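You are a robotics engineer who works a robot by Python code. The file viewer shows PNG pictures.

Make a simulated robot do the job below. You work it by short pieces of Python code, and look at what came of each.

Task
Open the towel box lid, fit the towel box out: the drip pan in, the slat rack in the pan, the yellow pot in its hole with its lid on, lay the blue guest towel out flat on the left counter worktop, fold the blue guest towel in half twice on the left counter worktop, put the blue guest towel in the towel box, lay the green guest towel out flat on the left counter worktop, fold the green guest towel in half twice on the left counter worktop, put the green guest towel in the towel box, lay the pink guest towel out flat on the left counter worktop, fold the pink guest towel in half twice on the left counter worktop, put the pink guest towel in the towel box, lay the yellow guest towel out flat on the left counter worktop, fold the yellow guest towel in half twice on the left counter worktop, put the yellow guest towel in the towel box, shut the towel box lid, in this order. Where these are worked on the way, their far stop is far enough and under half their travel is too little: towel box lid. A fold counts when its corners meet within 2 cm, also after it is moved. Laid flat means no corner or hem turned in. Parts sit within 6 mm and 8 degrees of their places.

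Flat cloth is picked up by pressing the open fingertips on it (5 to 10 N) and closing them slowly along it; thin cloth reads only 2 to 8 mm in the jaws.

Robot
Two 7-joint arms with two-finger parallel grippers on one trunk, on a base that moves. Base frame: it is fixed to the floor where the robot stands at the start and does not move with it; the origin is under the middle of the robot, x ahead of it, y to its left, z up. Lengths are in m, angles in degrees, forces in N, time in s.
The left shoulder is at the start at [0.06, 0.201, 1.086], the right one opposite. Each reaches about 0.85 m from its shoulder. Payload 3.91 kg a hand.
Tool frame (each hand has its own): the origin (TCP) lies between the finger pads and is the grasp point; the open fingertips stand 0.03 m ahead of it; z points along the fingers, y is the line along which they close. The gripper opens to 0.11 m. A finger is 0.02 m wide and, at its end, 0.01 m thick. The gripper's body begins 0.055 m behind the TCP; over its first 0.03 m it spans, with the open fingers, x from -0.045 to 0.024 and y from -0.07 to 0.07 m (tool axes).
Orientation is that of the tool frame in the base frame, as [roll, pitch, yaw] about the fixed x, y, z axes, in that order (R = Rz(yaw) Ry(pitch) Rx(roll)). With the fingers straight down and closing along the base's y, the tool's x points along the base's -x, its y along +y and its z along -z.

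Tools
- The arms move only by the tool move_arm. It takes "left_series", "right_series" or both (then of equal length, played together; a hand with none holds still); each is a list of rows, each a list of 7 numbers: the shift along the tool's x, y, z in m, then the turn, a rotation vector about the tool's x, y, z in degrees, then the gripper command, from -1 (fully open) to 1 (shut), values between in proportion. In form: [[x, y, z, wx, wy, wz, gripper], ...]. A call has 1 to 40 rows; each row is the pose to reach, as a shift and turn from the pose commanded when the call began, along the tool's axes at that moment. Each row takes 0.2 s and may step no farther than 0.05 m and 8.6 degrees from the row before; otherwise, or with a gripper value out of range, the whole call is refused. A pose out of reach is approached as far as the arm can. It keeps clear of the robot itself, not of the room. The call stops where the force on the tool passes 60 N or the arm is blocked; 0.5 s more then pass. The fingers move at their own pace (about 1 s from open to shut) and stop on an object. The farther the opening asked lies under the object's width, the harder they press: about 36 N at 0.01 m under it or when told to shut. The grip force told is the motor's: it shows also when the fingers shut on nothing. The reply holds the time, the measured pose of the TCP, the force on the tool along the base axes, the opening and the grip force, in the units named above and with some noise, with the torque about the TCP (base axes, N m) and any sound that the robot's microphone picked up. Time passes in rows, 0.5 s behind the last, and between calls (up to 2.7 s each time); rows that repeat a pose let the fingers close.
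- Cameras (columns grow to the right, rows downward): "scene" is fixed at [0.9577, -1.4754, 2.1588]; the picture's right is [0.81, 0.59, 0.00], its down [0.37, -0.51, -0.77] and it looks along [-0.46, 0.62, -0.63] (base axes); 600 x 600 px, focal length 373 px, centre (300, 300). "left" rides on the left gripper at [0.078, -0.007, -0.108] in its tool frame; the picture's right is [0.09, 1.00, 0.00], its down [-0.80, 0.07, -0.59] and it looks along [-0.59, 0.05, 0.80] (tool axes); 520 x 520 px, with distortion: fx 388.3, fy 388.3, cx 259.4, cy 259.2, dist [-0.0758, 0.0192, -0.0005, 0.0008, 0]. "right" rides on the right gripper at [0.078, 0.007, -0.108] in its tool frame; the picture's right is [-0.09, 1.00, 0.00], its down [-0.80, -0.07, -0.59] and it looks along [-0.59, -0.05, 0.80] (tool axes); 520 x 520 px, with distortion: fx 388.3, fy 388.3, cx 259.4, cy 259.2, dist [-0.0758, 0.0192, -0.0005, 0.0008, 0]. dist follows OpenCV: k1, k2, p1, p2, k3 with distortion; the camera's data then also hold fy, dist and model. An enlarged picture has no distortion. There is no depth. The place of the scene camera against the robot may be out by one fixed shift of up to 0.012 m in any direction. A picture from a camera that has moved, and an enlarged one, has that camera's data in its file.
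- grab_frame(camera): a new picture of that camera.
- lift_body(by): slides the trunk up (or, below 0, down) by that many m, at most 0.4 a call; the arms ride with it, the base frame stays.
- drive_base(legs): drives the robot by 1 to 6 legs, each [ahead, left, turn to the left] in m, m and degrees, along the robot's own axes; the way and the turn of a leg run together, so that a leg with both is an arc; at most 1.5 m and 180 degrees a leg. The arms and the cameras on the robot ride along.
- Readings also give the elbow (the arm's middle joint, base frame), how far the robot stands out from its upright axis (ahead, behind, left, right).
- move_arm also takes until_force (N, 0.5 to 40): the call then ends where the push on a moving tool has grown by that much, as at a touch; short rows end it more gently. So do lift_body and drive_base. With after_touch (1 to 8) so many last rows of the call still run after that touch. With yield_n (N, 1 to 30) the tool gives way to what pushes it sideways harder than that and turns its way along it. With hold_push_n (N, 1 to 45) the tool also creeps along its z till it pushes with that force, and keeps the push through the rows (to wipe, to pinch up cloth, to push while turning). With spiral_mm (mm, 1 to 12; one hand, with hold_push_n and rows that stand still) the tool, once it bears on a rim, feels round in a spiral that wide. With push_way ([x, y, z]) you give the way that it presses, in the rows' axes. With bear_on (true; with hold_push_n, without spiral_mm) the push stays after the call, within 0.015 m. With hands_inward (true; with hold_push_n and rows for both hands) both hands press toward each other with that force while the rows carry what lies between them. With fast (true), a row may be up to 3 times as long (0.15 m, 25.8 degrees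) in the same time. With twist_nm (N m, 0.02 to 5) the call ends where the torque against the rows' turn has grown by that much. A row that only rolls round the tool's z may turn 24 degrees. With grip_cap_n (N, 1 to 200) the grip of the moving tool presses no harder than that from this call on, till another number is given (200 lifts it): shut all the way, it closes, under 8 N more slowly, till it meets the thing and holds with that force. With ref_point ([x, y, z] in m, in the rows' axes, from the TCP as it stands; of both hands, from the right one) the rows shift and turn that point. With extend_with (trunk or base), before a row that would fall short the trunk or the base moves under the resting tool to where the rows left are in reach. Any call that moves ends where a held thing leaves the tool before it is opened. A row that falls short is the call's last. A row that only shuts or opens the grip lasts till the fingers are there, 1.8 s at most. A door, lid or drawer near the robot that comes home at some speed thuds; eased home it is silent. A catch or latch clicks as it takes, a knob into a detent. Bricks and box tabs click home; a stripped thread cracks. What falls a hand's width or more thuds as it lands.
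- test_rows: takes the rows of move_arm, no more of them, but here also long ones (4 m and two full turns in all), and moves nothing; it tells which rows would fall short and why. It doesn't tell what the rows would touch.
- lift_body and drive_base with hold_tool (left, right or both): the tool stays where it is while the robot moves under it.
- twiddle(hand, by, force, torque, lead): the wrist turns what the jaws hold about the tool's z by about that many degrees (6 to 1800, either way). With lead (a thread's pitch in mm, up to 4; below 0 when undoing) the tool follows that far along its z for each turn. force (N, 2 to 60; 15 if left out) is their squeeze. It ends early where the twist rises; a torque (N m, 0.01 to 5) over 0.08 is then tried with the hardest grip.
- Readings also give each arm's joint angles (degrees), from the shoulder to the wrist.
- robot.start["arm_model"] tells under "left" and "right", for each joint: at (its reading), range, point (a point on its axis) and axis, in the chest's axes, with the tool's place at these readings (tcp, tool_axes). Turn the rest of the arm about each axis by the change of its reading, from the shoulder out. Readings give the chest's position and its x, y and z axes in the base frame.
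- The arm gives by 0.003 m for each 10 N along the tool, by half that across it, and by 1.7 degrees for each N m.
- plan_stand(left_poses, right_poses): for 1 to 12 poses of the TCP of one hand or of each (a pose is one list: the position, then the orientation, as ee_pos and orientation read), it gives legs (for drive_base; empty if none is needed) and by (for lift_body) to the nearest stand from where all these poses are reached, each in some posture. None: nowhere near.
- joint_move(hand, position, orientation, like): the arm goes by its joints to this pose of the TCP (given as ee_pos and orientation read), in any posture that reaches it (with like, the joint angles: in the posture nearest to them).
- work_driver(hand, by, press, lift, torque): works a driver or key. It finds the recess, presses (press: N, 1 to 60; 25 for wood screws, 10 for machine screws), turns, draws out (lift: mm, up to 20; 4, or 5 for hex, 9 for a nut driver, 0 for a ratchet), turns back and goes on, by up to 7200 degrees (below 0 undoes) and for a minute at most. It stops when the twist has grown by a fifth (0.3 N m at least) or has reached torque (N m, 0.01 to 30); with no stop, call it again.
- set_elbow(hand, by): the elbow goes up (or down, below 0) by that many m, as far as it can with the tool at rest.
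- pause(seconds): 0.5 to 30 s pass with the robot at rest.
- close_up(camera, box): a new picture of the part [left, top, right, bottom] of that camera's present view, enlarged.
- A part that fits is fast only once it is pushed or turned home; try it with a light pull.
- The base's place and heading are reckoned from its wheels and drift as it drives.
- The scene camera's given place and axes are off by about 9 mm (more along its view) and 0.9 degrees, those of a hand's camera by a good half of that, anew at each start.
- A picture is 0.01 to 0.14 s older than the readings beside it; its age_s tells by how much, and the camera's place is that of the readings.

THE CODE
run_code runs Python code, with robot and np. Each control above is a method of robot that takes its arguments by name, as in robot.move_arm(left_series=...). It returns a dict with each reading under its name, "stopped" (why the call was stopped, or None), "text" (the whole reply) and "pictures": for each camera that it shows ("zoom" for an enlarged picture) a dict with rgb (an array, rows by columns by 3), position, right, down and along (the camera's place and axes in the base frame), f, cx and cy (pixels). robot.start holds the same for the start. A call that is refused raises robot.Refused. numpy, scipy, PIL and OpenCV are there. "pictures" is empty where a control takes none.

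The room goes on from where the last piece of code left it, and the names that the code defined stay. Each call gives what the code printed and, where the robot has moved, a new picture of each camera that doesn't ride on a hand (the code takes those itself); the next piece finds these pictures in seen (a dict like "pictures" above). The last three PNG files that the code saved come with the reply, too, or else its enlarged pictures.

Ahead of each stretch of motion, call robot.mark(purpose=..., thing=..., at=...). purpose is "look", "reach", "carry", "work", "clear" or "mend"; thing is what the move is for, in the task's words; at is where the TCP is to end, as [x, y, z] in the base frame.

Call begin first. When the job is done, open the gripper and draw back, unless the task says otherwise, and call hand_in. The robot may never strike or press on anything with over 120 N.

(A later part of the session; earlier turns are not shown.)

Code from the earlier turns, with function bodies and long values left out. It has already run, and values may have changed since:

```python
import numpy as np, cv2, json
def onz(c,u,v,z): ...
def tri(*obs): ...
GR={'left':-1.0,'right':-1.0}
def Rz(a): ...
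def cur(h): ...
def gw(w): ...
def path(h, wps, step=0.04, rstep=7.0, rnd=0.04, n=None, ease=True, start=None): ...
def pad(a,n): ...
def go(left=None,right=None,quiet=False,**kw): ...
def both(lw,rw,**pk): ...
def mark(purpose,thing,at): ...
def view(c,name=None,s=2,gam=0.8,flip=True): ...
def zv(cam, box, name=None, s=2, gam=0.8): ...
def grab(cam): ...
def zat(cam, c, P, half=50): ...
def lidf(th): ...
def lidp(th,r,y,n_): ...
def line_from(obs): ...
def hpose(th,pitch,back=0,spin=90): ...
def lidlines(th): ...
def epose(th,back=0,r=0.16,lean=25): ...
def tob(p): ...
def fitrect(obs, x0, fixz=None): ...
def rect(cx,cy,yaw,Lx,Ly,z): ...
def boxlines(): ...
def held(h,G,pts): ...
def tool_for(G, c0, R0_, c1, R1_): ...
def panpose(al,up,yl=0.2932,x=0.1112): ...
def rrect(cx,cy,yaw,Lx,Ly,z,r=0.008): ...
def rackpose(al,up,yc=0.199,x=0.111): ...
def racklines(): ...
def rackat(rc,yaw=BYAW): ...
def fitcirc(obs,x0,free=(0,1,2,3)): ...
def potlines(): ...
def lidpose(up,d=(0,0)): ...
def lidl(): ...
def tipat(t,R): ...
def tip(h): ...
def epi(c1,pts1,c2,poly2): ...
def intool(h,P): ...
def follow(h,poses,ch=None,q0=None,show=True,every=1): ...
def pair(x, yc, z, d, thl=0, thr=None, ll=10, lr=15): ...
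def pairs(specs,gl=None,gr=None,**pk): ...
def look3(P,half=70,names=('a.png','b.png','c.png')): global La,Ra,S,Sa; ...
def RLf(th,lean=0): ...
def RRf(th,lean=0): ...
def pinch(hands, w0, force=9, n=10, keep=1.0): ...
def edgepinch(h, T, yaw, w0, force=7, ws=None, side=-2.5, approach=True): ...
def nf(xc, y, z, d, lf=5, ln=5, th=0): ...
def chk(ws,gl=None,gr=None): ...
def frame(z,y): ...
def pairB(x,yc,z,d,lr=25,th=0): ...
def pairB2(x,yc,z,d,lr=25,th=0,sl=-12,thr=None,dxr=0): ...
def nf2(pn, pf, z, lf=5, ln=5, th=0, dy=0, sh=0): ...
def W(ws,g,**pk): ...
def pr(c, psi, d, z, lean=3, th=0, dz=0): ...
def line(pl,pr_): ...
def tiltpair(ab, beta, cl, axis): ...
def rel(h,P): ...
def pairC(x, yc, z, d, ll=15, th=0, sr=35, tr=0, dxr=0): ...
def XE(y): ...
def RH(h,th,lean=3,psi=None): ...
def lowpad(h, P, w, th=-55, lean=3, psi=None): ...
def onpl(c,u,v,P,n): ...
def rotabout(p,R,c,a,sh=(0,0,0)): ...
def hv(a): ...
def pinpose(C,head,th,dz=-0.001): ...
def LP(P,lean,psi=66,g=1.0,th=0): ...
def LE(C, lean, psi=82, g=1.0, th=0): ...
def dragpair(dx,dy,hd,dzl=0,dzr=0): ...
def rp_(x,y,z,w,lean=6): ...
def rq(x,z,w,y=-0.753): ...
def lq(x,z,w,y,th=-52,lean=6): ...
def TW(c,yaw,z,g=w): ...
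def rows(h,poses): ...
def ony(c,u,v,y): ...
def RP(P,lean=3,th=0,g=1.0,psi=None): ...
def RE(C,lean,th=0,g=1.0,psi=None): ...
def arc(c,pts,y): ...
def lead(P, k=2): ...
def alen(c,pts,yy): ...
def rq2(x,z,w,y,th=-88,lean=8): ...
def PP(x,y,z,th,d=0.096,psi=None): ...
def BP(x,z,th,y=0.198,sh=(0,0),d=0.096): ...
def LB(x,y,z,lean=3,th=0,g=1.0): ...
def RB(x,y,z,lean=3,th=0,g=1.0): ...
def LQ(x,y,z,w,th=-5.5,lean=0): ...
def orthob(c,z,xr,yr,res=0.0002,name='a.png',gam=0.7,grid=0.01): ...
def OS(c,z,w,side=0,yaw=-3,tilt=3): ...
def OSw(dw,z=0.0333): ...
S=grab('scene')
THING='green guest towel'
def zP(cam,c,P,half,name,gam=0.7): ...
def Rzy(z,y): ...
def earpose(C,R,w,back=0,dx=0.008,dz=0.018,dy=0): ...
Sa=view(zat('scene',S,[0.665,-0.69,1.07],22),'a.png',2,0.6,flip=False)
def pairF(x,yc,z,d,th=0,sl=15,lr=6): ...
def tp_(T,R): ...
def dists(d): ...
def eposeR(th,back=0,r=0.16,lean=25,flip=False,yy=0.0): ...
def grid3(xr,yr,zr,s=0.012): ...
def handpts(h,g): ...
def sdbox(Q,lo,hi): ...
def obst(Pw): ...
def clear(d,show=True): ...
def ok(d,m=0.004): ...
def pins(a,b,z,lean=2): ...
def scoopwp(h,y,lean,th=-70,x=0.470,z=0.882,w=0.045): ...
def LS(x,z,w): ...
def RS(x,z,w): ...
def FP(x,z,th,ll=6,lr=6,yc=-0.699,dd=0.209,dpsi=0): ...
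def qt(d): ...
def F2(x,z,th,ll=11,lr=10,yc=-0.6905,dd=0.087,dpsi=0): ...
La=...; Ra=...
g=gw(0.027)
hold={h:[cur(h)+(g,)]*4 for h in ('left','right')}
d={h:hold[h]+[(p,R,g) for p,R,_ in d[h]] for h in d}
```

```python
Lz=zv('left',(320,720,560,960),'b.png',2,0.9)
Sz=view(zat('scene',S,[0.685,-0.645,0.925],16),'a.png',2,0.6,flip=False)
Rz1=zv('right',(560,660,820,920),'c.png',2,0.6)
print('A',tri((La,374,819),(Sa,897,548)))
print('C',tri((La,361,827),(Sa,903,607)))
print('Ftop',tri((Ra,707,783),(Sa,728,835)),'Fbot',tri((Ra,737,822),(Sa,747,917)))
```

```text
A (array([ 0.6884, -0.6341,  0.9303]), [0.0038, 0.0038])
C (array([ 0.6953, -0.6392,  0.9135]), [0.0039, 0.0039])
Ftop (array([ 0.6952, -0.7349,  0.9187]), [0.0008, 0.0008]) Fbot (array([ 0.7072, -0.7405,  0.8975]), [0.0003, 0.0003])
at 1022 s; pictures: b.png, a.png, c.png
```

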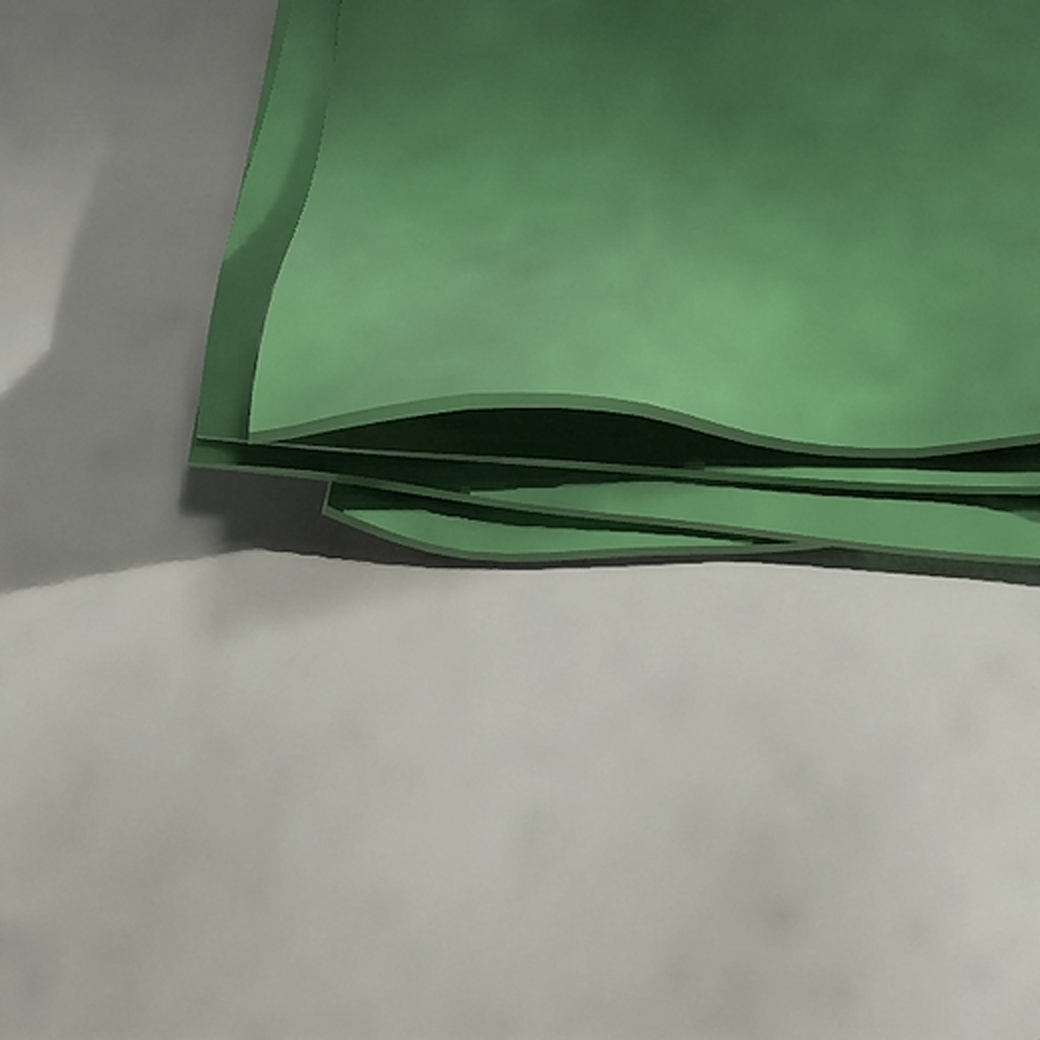

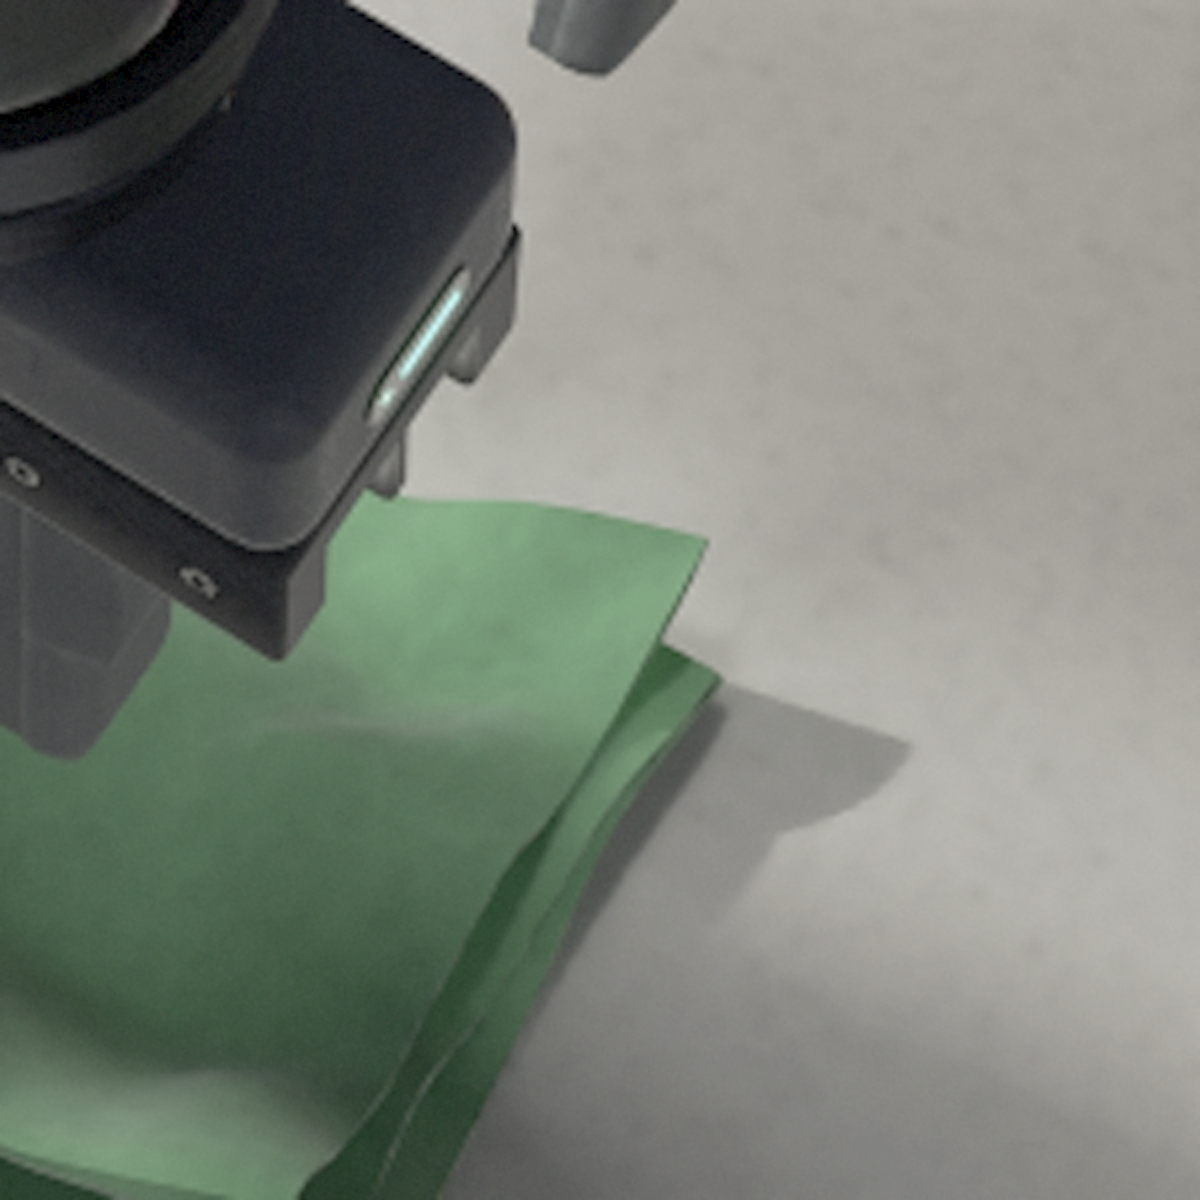

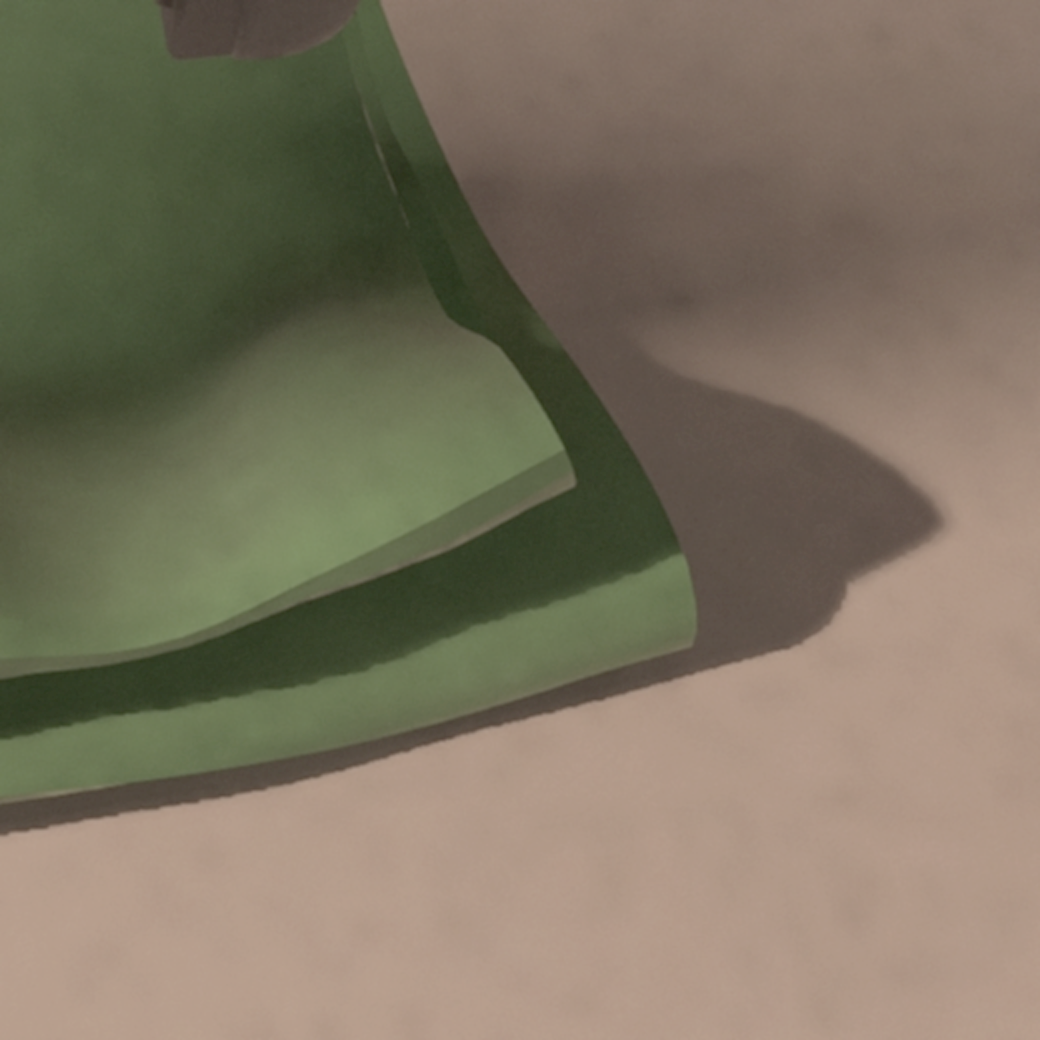

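```python
G7=gw(0.067)
f0=np.array([0.675,-0.6935])
lw=[TW([0.66,-0.665],-135,1.005,gw(0.055)),TW(f0,-176,0.965,G7),TW(f0,-176,0.922,G7)]
Rr=RH('right',-25,18)
rw=[(tipat([0.59,-0.82,1.03],RH('right',-8,14)),RH('right',-8,14),gw(0.035)),(tipat([0.53,-0.84,1.0],Rr),Rr,gw(0.036)),lowpad('right',[0.49,-0.83,0.96],0.036,-45,18)]
d=both(lw,rw,rstep=8,step=0.03)
print(len(d['left']))
if ok(d):
    mark('reach',THING,d['left'][-1][0]); go(**d)
    p,R=cur('left')
    r=go(left=[(p-[0,0,0.003*k],R,G7) for k in range(1,5)],until_force=4)
    print(tip('left'))
    look3([0.63,-0.69,0.92],45)
```

```text
14
clearance mm: l fingers-counter 15 (row 13)
every row is in reach
t=1025.3 stop=None
 l p=[0.6758, -0.693, 0.952] o=[180.0, 0.0, 4.0] F=[-0.2, 0.0, 0.6] M=[-0.01, -0.04, 0.0] w=0.0659 gf=0.0 q=[-2.3, 59.2, 21.2, 60.9, -39.8, 72.1, -143.3]
 r p=[0.4824, -0.839, 0.9935] o=[-134.0, 12.8, -79.6] F=[1.2, 0.7, -0.5] M=[-0.08, 0.1, -0.06] w=0.0346 gf=0.1 q=[-24.7, 23.9, -1.9, 136.6, 29.3, -24.0, -113.2]
  >> left joints allow a turn about the tool's z of: [30.0, -350.0] | right joints allow a turn about the tool's z of: [360.0, -190.0]
t=1026.7 stop=stopped in row 4 (left hand): the force on the tool changed by as much as was asked; the commanded pose now lies on the row's line, as far along as the tool got
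 l p=[0.6754, -0.6925, 0.9459] o=[179.9, -0.1, 4.0] F=[-0.1, -0.1, 2.3] M=[-0.01, -0.01, 0.01] w=0.0659 gf=0.1 q=[-2.1, 59.6, 21.1, 61.3, -39.9, 71.4, -143.2]
  >> left joints allow a turn about the tool's z of: [30.0, -350.0] | stopped in row 4 (left hand): the force on the tool changed by as much as was asked; the commanded pose now lies on the row's line, as far along as the tool got
[ 0.6755 -0.6925  0.9159]
at 1027 s; pictures: scene, a.png, b.png, c.png
```

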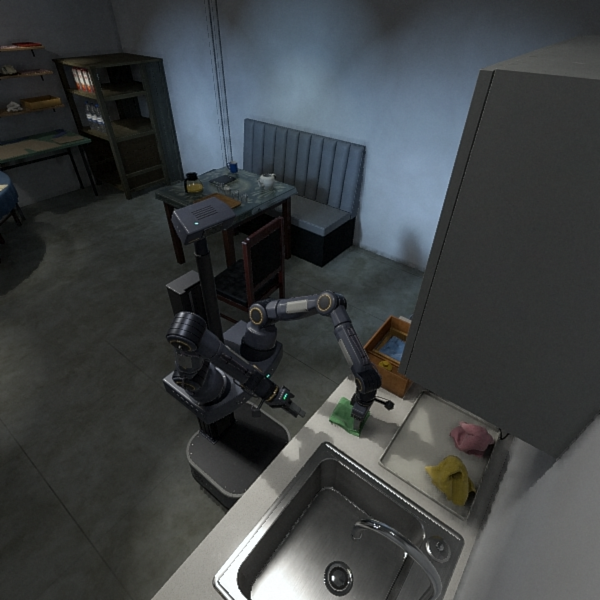

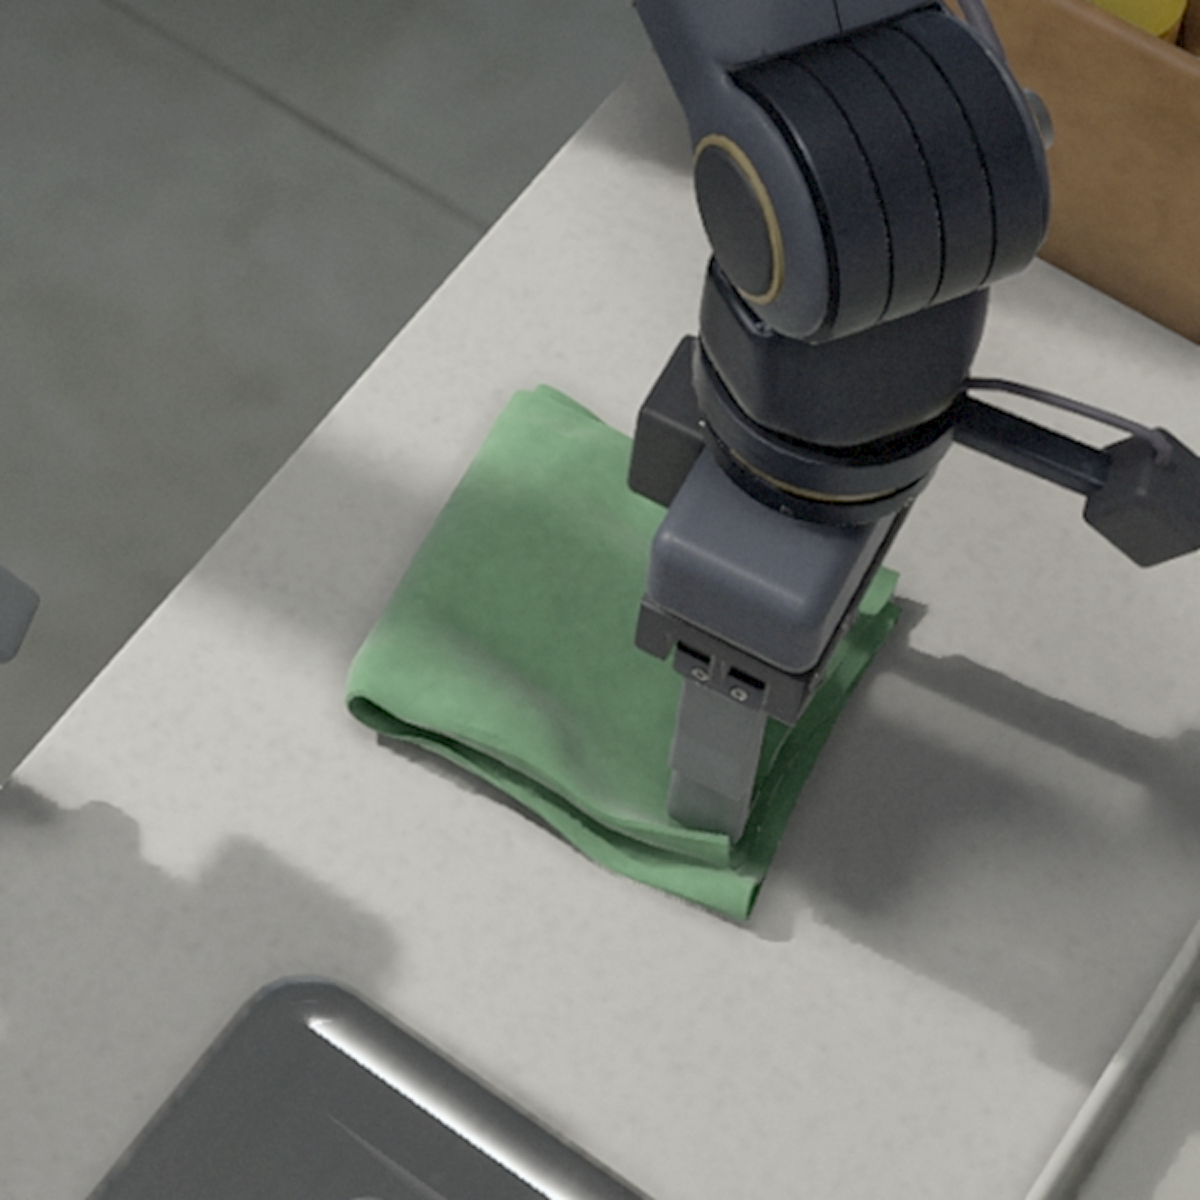

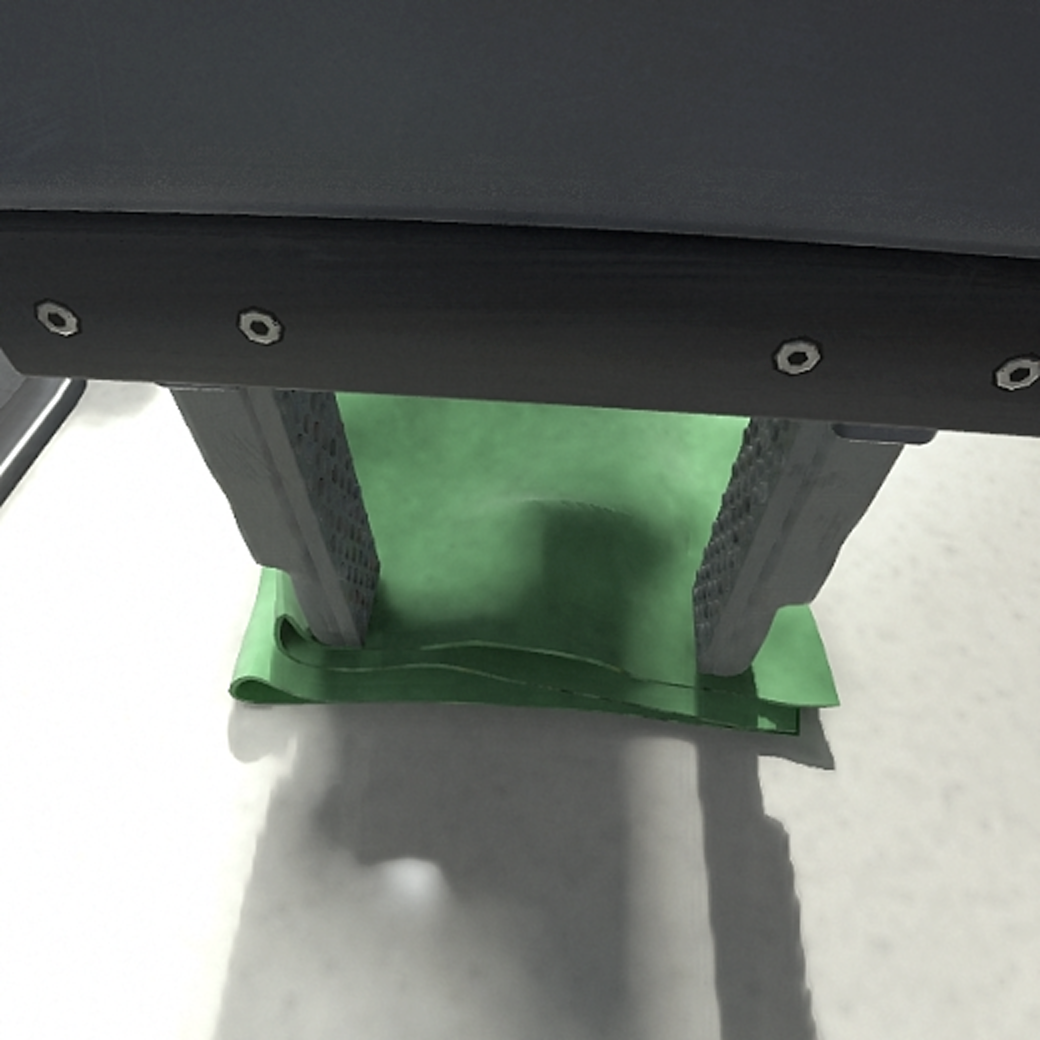

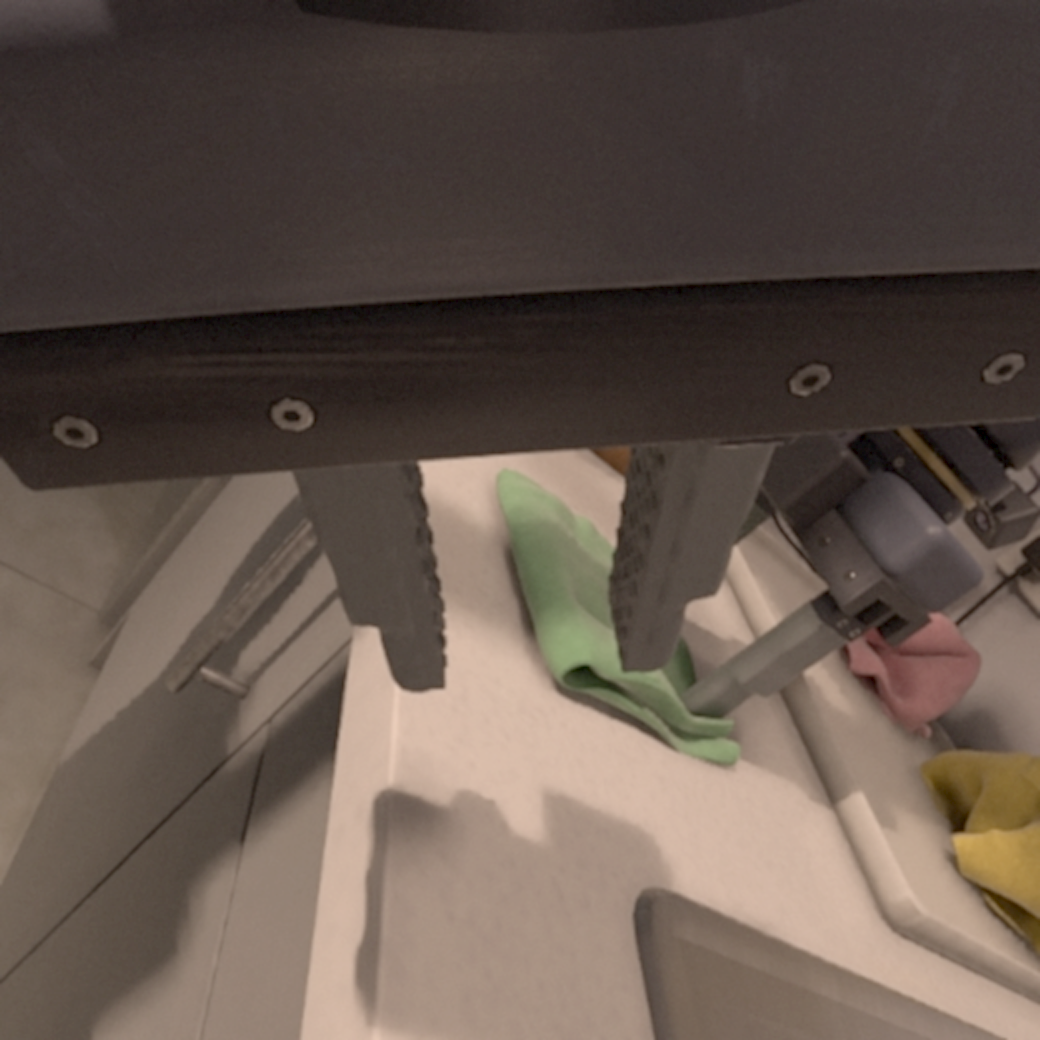

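```python
def twistwps(c0,c1,c2,off,y0,rot,z,g,n=8):
    out=[]
    for t in np.linspace(0,1,n+1)[1:]:
        c=(1-t)**2*np.array(c0)+2*t*(1-t)*np.array(c1)+t*t*np.array(c2)
        f=c+(Rz(rot*t)@np.r_[off,0])[:2]
        out.append(TW(f,y0+rot*t,z,g))
    return out
zt=0.9145
cc=np.array([0.632,-0.6935]); off=f0-cc
P1=path('left',[TW(f0,-176,zt,G7)],n=1)
wps=twistwps(cc,[0.622,-0.70],[0.603,-0.705],off,-176,174.5,zt,G7)
P2=path('left',wps,step=0.012,rstep=5.5,start=P1[-1],rnd=0.02)
d=dict(left=P1+P2); print(len(d['left']))
if ok(dict(left=d['left'],right=[cur('right')+(GR['right'],)]*len(d['left']))):
    mark('work',THING,d['left'][-1][0]); go(**d)
    print(tip('left'))
    look3([0.60,-0.70,0.92],45)
```

```text
35
clearance mm: l fingers-counter 7 (row 4)
every row is in reach
t=1034.1 stop=None
 l p=[0.5606, -0.7004, 0.9449] o=[-179.9, -0.2, 178.5] F=[-0.3, 1.0, 5.3] M=[0.01, -0.03, -0.01] w=0.0659 gf=0.1 q=[-28.1, 44.9, -16.8, 91.9, -9.6, 50.3, 22.7]
  >> left joints allow a turn about the tool's z of: [230.0, -200.0]
[ 0.5605 -0.7004  0.9149]
at 1034 s; pictures: scene, a.png, b.png, c.png
```

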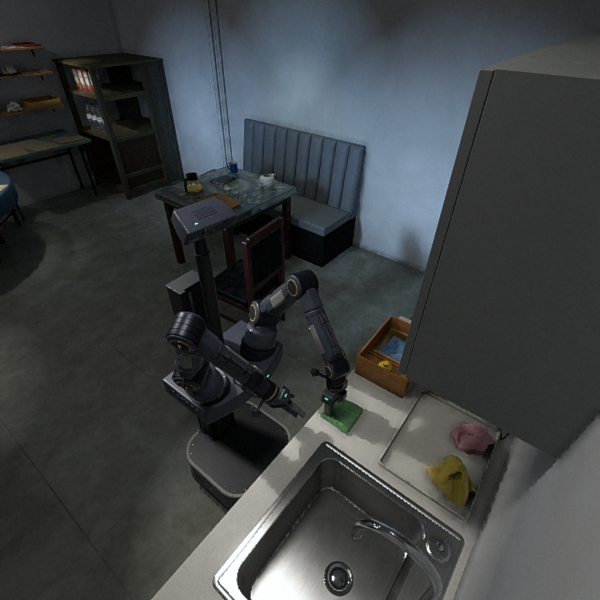

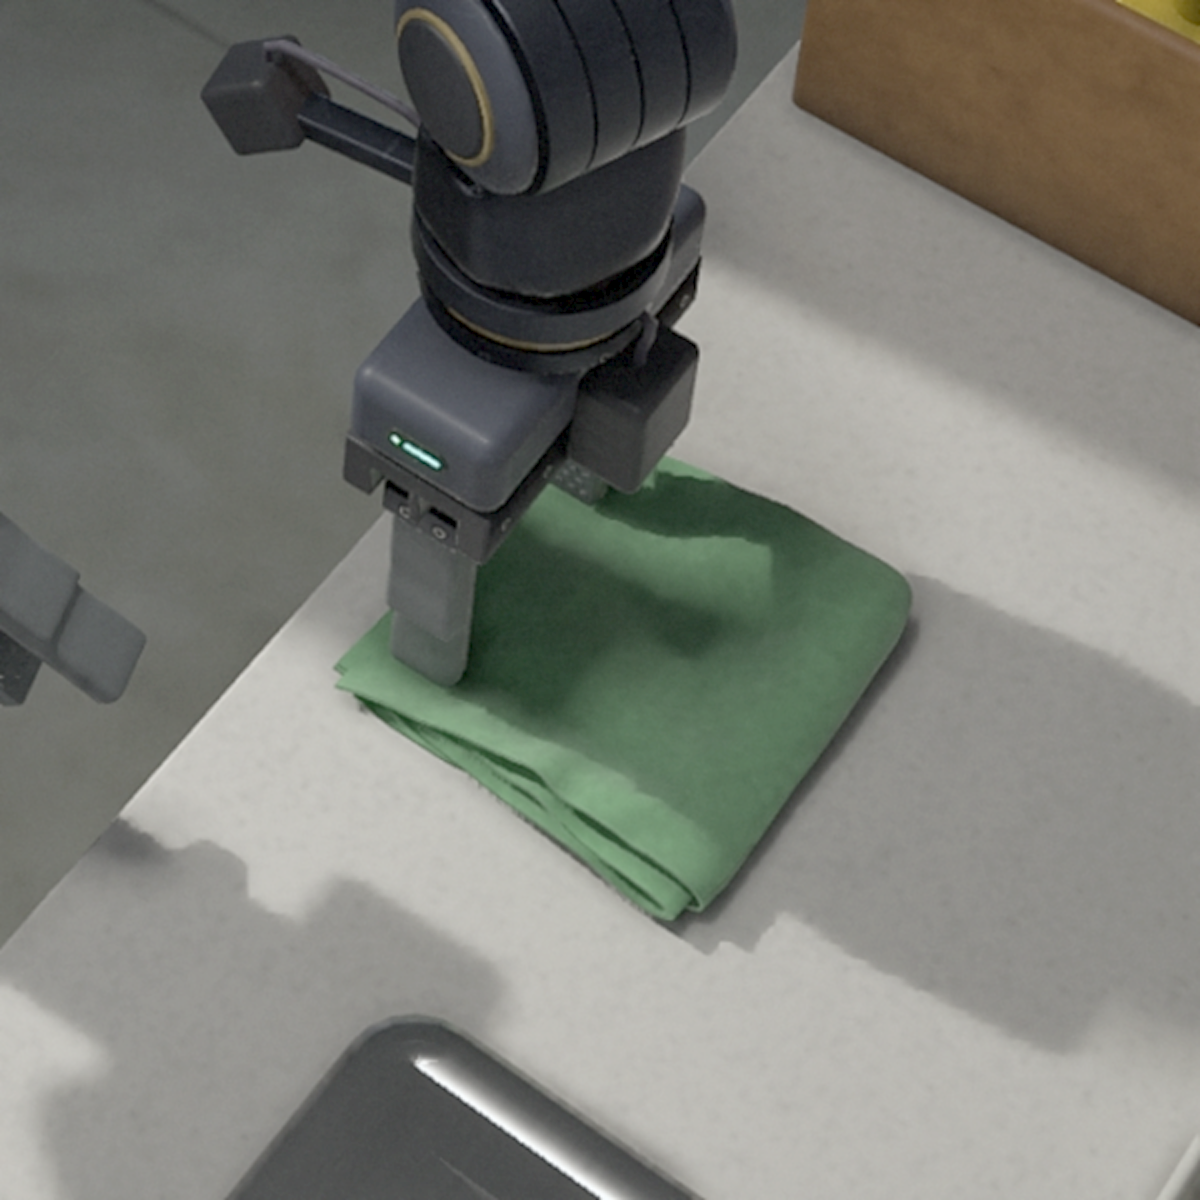

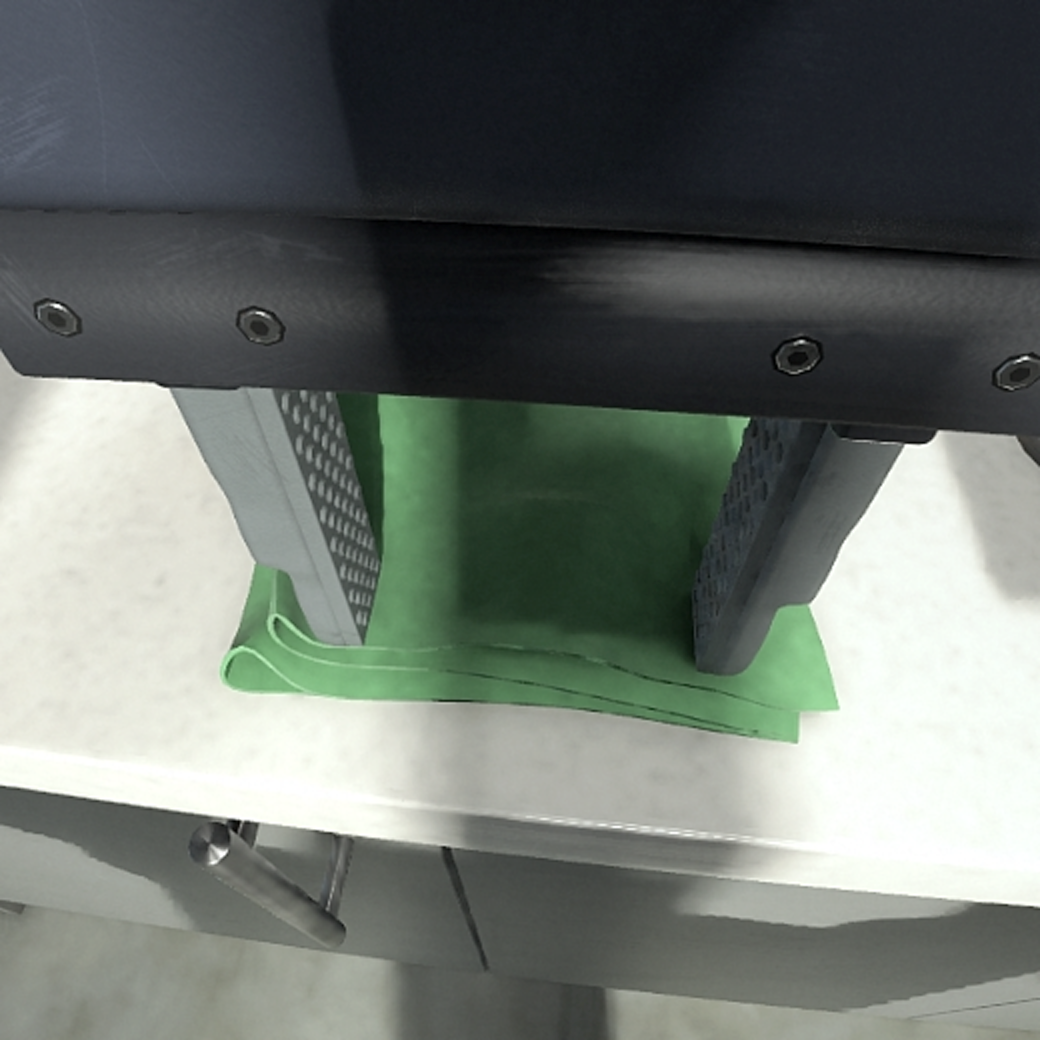

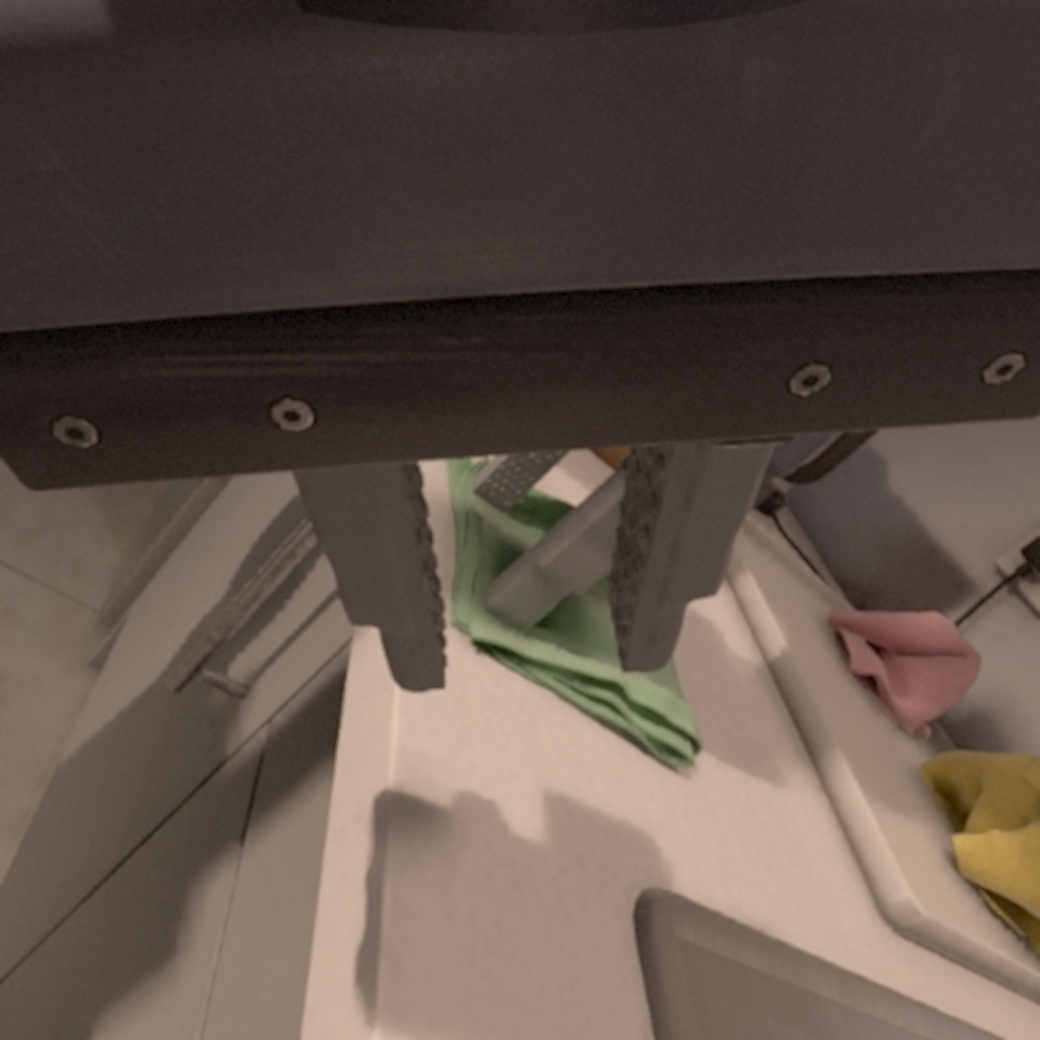

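```python
print('C',onz(La,797,741,0.914),'A',onz(La,838,709,0.924),'Fb',onz(La,222,675,0.915),'Ft',onz(La,270,618,0.922))
yR=-0.747
G6=gw(0.06)
lw=[TW([0.5615,-0.7005],-1.5,0.95,G7),TW([0.603,-0.703],-2,0.96,G6)]
rw=[lowpad('right',[0.485,-0.78,0.925],0.036,-70,14),rq2(0.495,0.9065,0.036,yR,-87,10),rq2(0.5145,0.9062,0.036,yR,-88,10)]
nr=path('right',rw,step=0.025,rstep=6)
d=dict(left=pad(path('left',lw,step=0.02),len(nr)),right=nr); print(len(nr))
if ok(d):
    mark('reach',THING,d['right'][-1][0]); go(**d)
    look3([0.58,-0.71,0.92],40)
```

```text
C [ 0.537  -0.7521  0.914 ] A [ 0.5396 -0.7569  0.924 ] Fb [ 0.5433 -0.6405  0.915 ] Ft [ 0.5529 -0.6497  0.922 ]
10
clearance mm: l fingers-counter 17 (row 0), r fingers-counter 5 (row 9)
right hand would fall short: row 8, 9, 10 (row 8: the arm would meet the robot's body; short by 0.003 m and 2.0 degrees; the last pose is in reach with the trunk moved by -0.05 m; with extend_with the robot looks for a place from which the rows are in reach)
at 1034 s; pictures: scene
```

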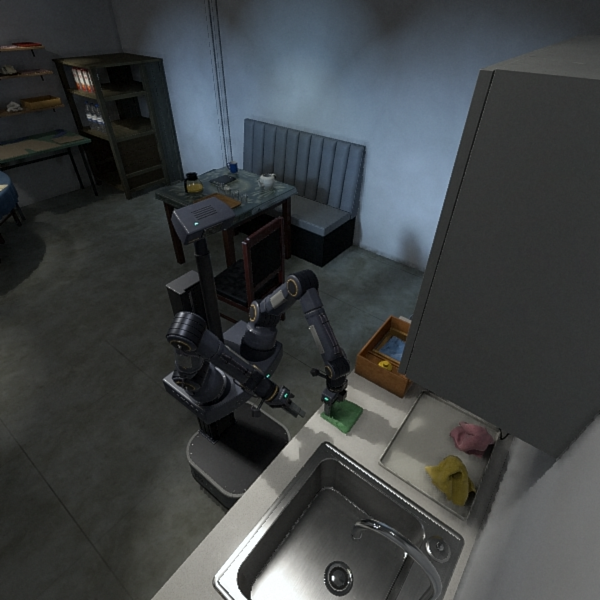

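```python
for th,ln in ((-88,10),(-88,18),(-88,24),(-85,10),(-85,16),(-82,10),(-82,16),(-79,10)):
    rw=[lowpad('right',[0.495,-0.78,0.925],0.036,-68,ln+4),rq2(0.508,0.9075,0.036,yR,th+4,ln),rq2(0.5145,0.9055,0.036,yR,th,ln),rq2(0.5155,0.9105,0.004,yR,th,ln)]
    nr=path('right',rw,step=0.025,rstep=6)
    print(th,ln,qt(dict(left=pad(path('left',lw,step=0.02),len(nr)),right=nr)))
```

```text
-88 10 right hand would fall short: row 9, 10 (row 9: the arm would meet the robot's body; short by 0.004 m and 2.0 degrees; the last pose is in reach with t
-88 18 every row is in reach
-88 24 every row is in reach
-85 10 every row is in reach
-85 16 every row is in reach
-82 10 every row is in reach
-82 16 every row is in reach
-79 10 every row is in reach
at 1034 s; pictures: scene
```

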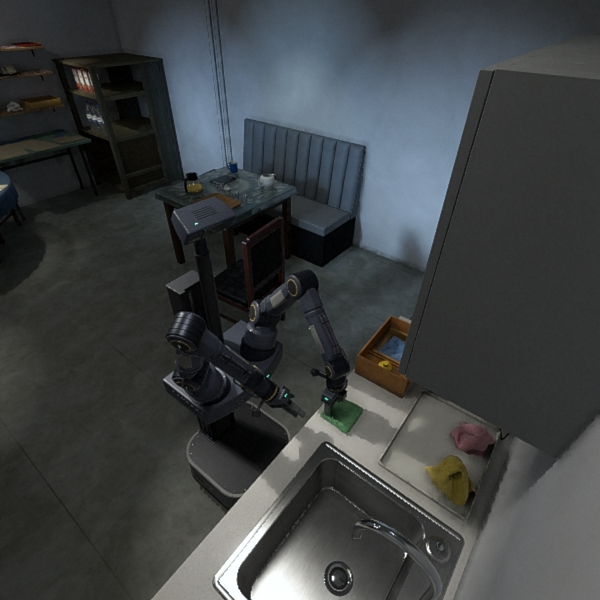

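```python
yR=-0.740; thR=-84; lnR=11
rw=[lowpad('right',[0.495,-0.775,0.925],0.036,-68,15),rq2(0.508,0.9075,0.036,yR,thR+4,lnR),rq2(0.5145,0.9055,0.036,yR,thR,lnR)]
nr=path('right',rw,step=0.025,rstep=6)
d=dict(left=pad(path('left',lw,step=0.02),len(nr)),right=nr); print(len(nr))
if ok(d):
    mark('reach',THING,d['right'][-1][0]); go(**d)
    look3([0.58,-0.71,0.92],40)
```

```text
8
clearance mm: l fingers-counter 17 (row 0), r fingers-counter 5 (row 7)
every row is in reach
t=1036.2 stop=None
 l p=[0.603, -0.7026, 0.9896] o=[179.8, 0.0, 177.9] F=[-0.4, -0.1, 0.7] M=[0.01, -0.07, 0.01] w=0.0598 gf=0.1 q=[-27.1, 46.0, -16.1, 79.5, -9.2, 61.3, 20.1]
 r p=[0.486, -0.7439, 0.9278] o=[-96.4, 1.2, -81.2] F=[1.0, 0.7, -0.8] M=[-0.02, -0.04, -0.11] w=0.0346 gf=0.0 q=[-40.5, 73.6, 1.3, 127.0, 32.6, -98.4, -98.7]
  >> left joints allow a turn about the tool's z of: [220.0, -170.0] | right joints allow a turn about the tool's z of: [360.0, -100.0]
at 1036 s; pictures: scene, a.png, b.png, c.png
```

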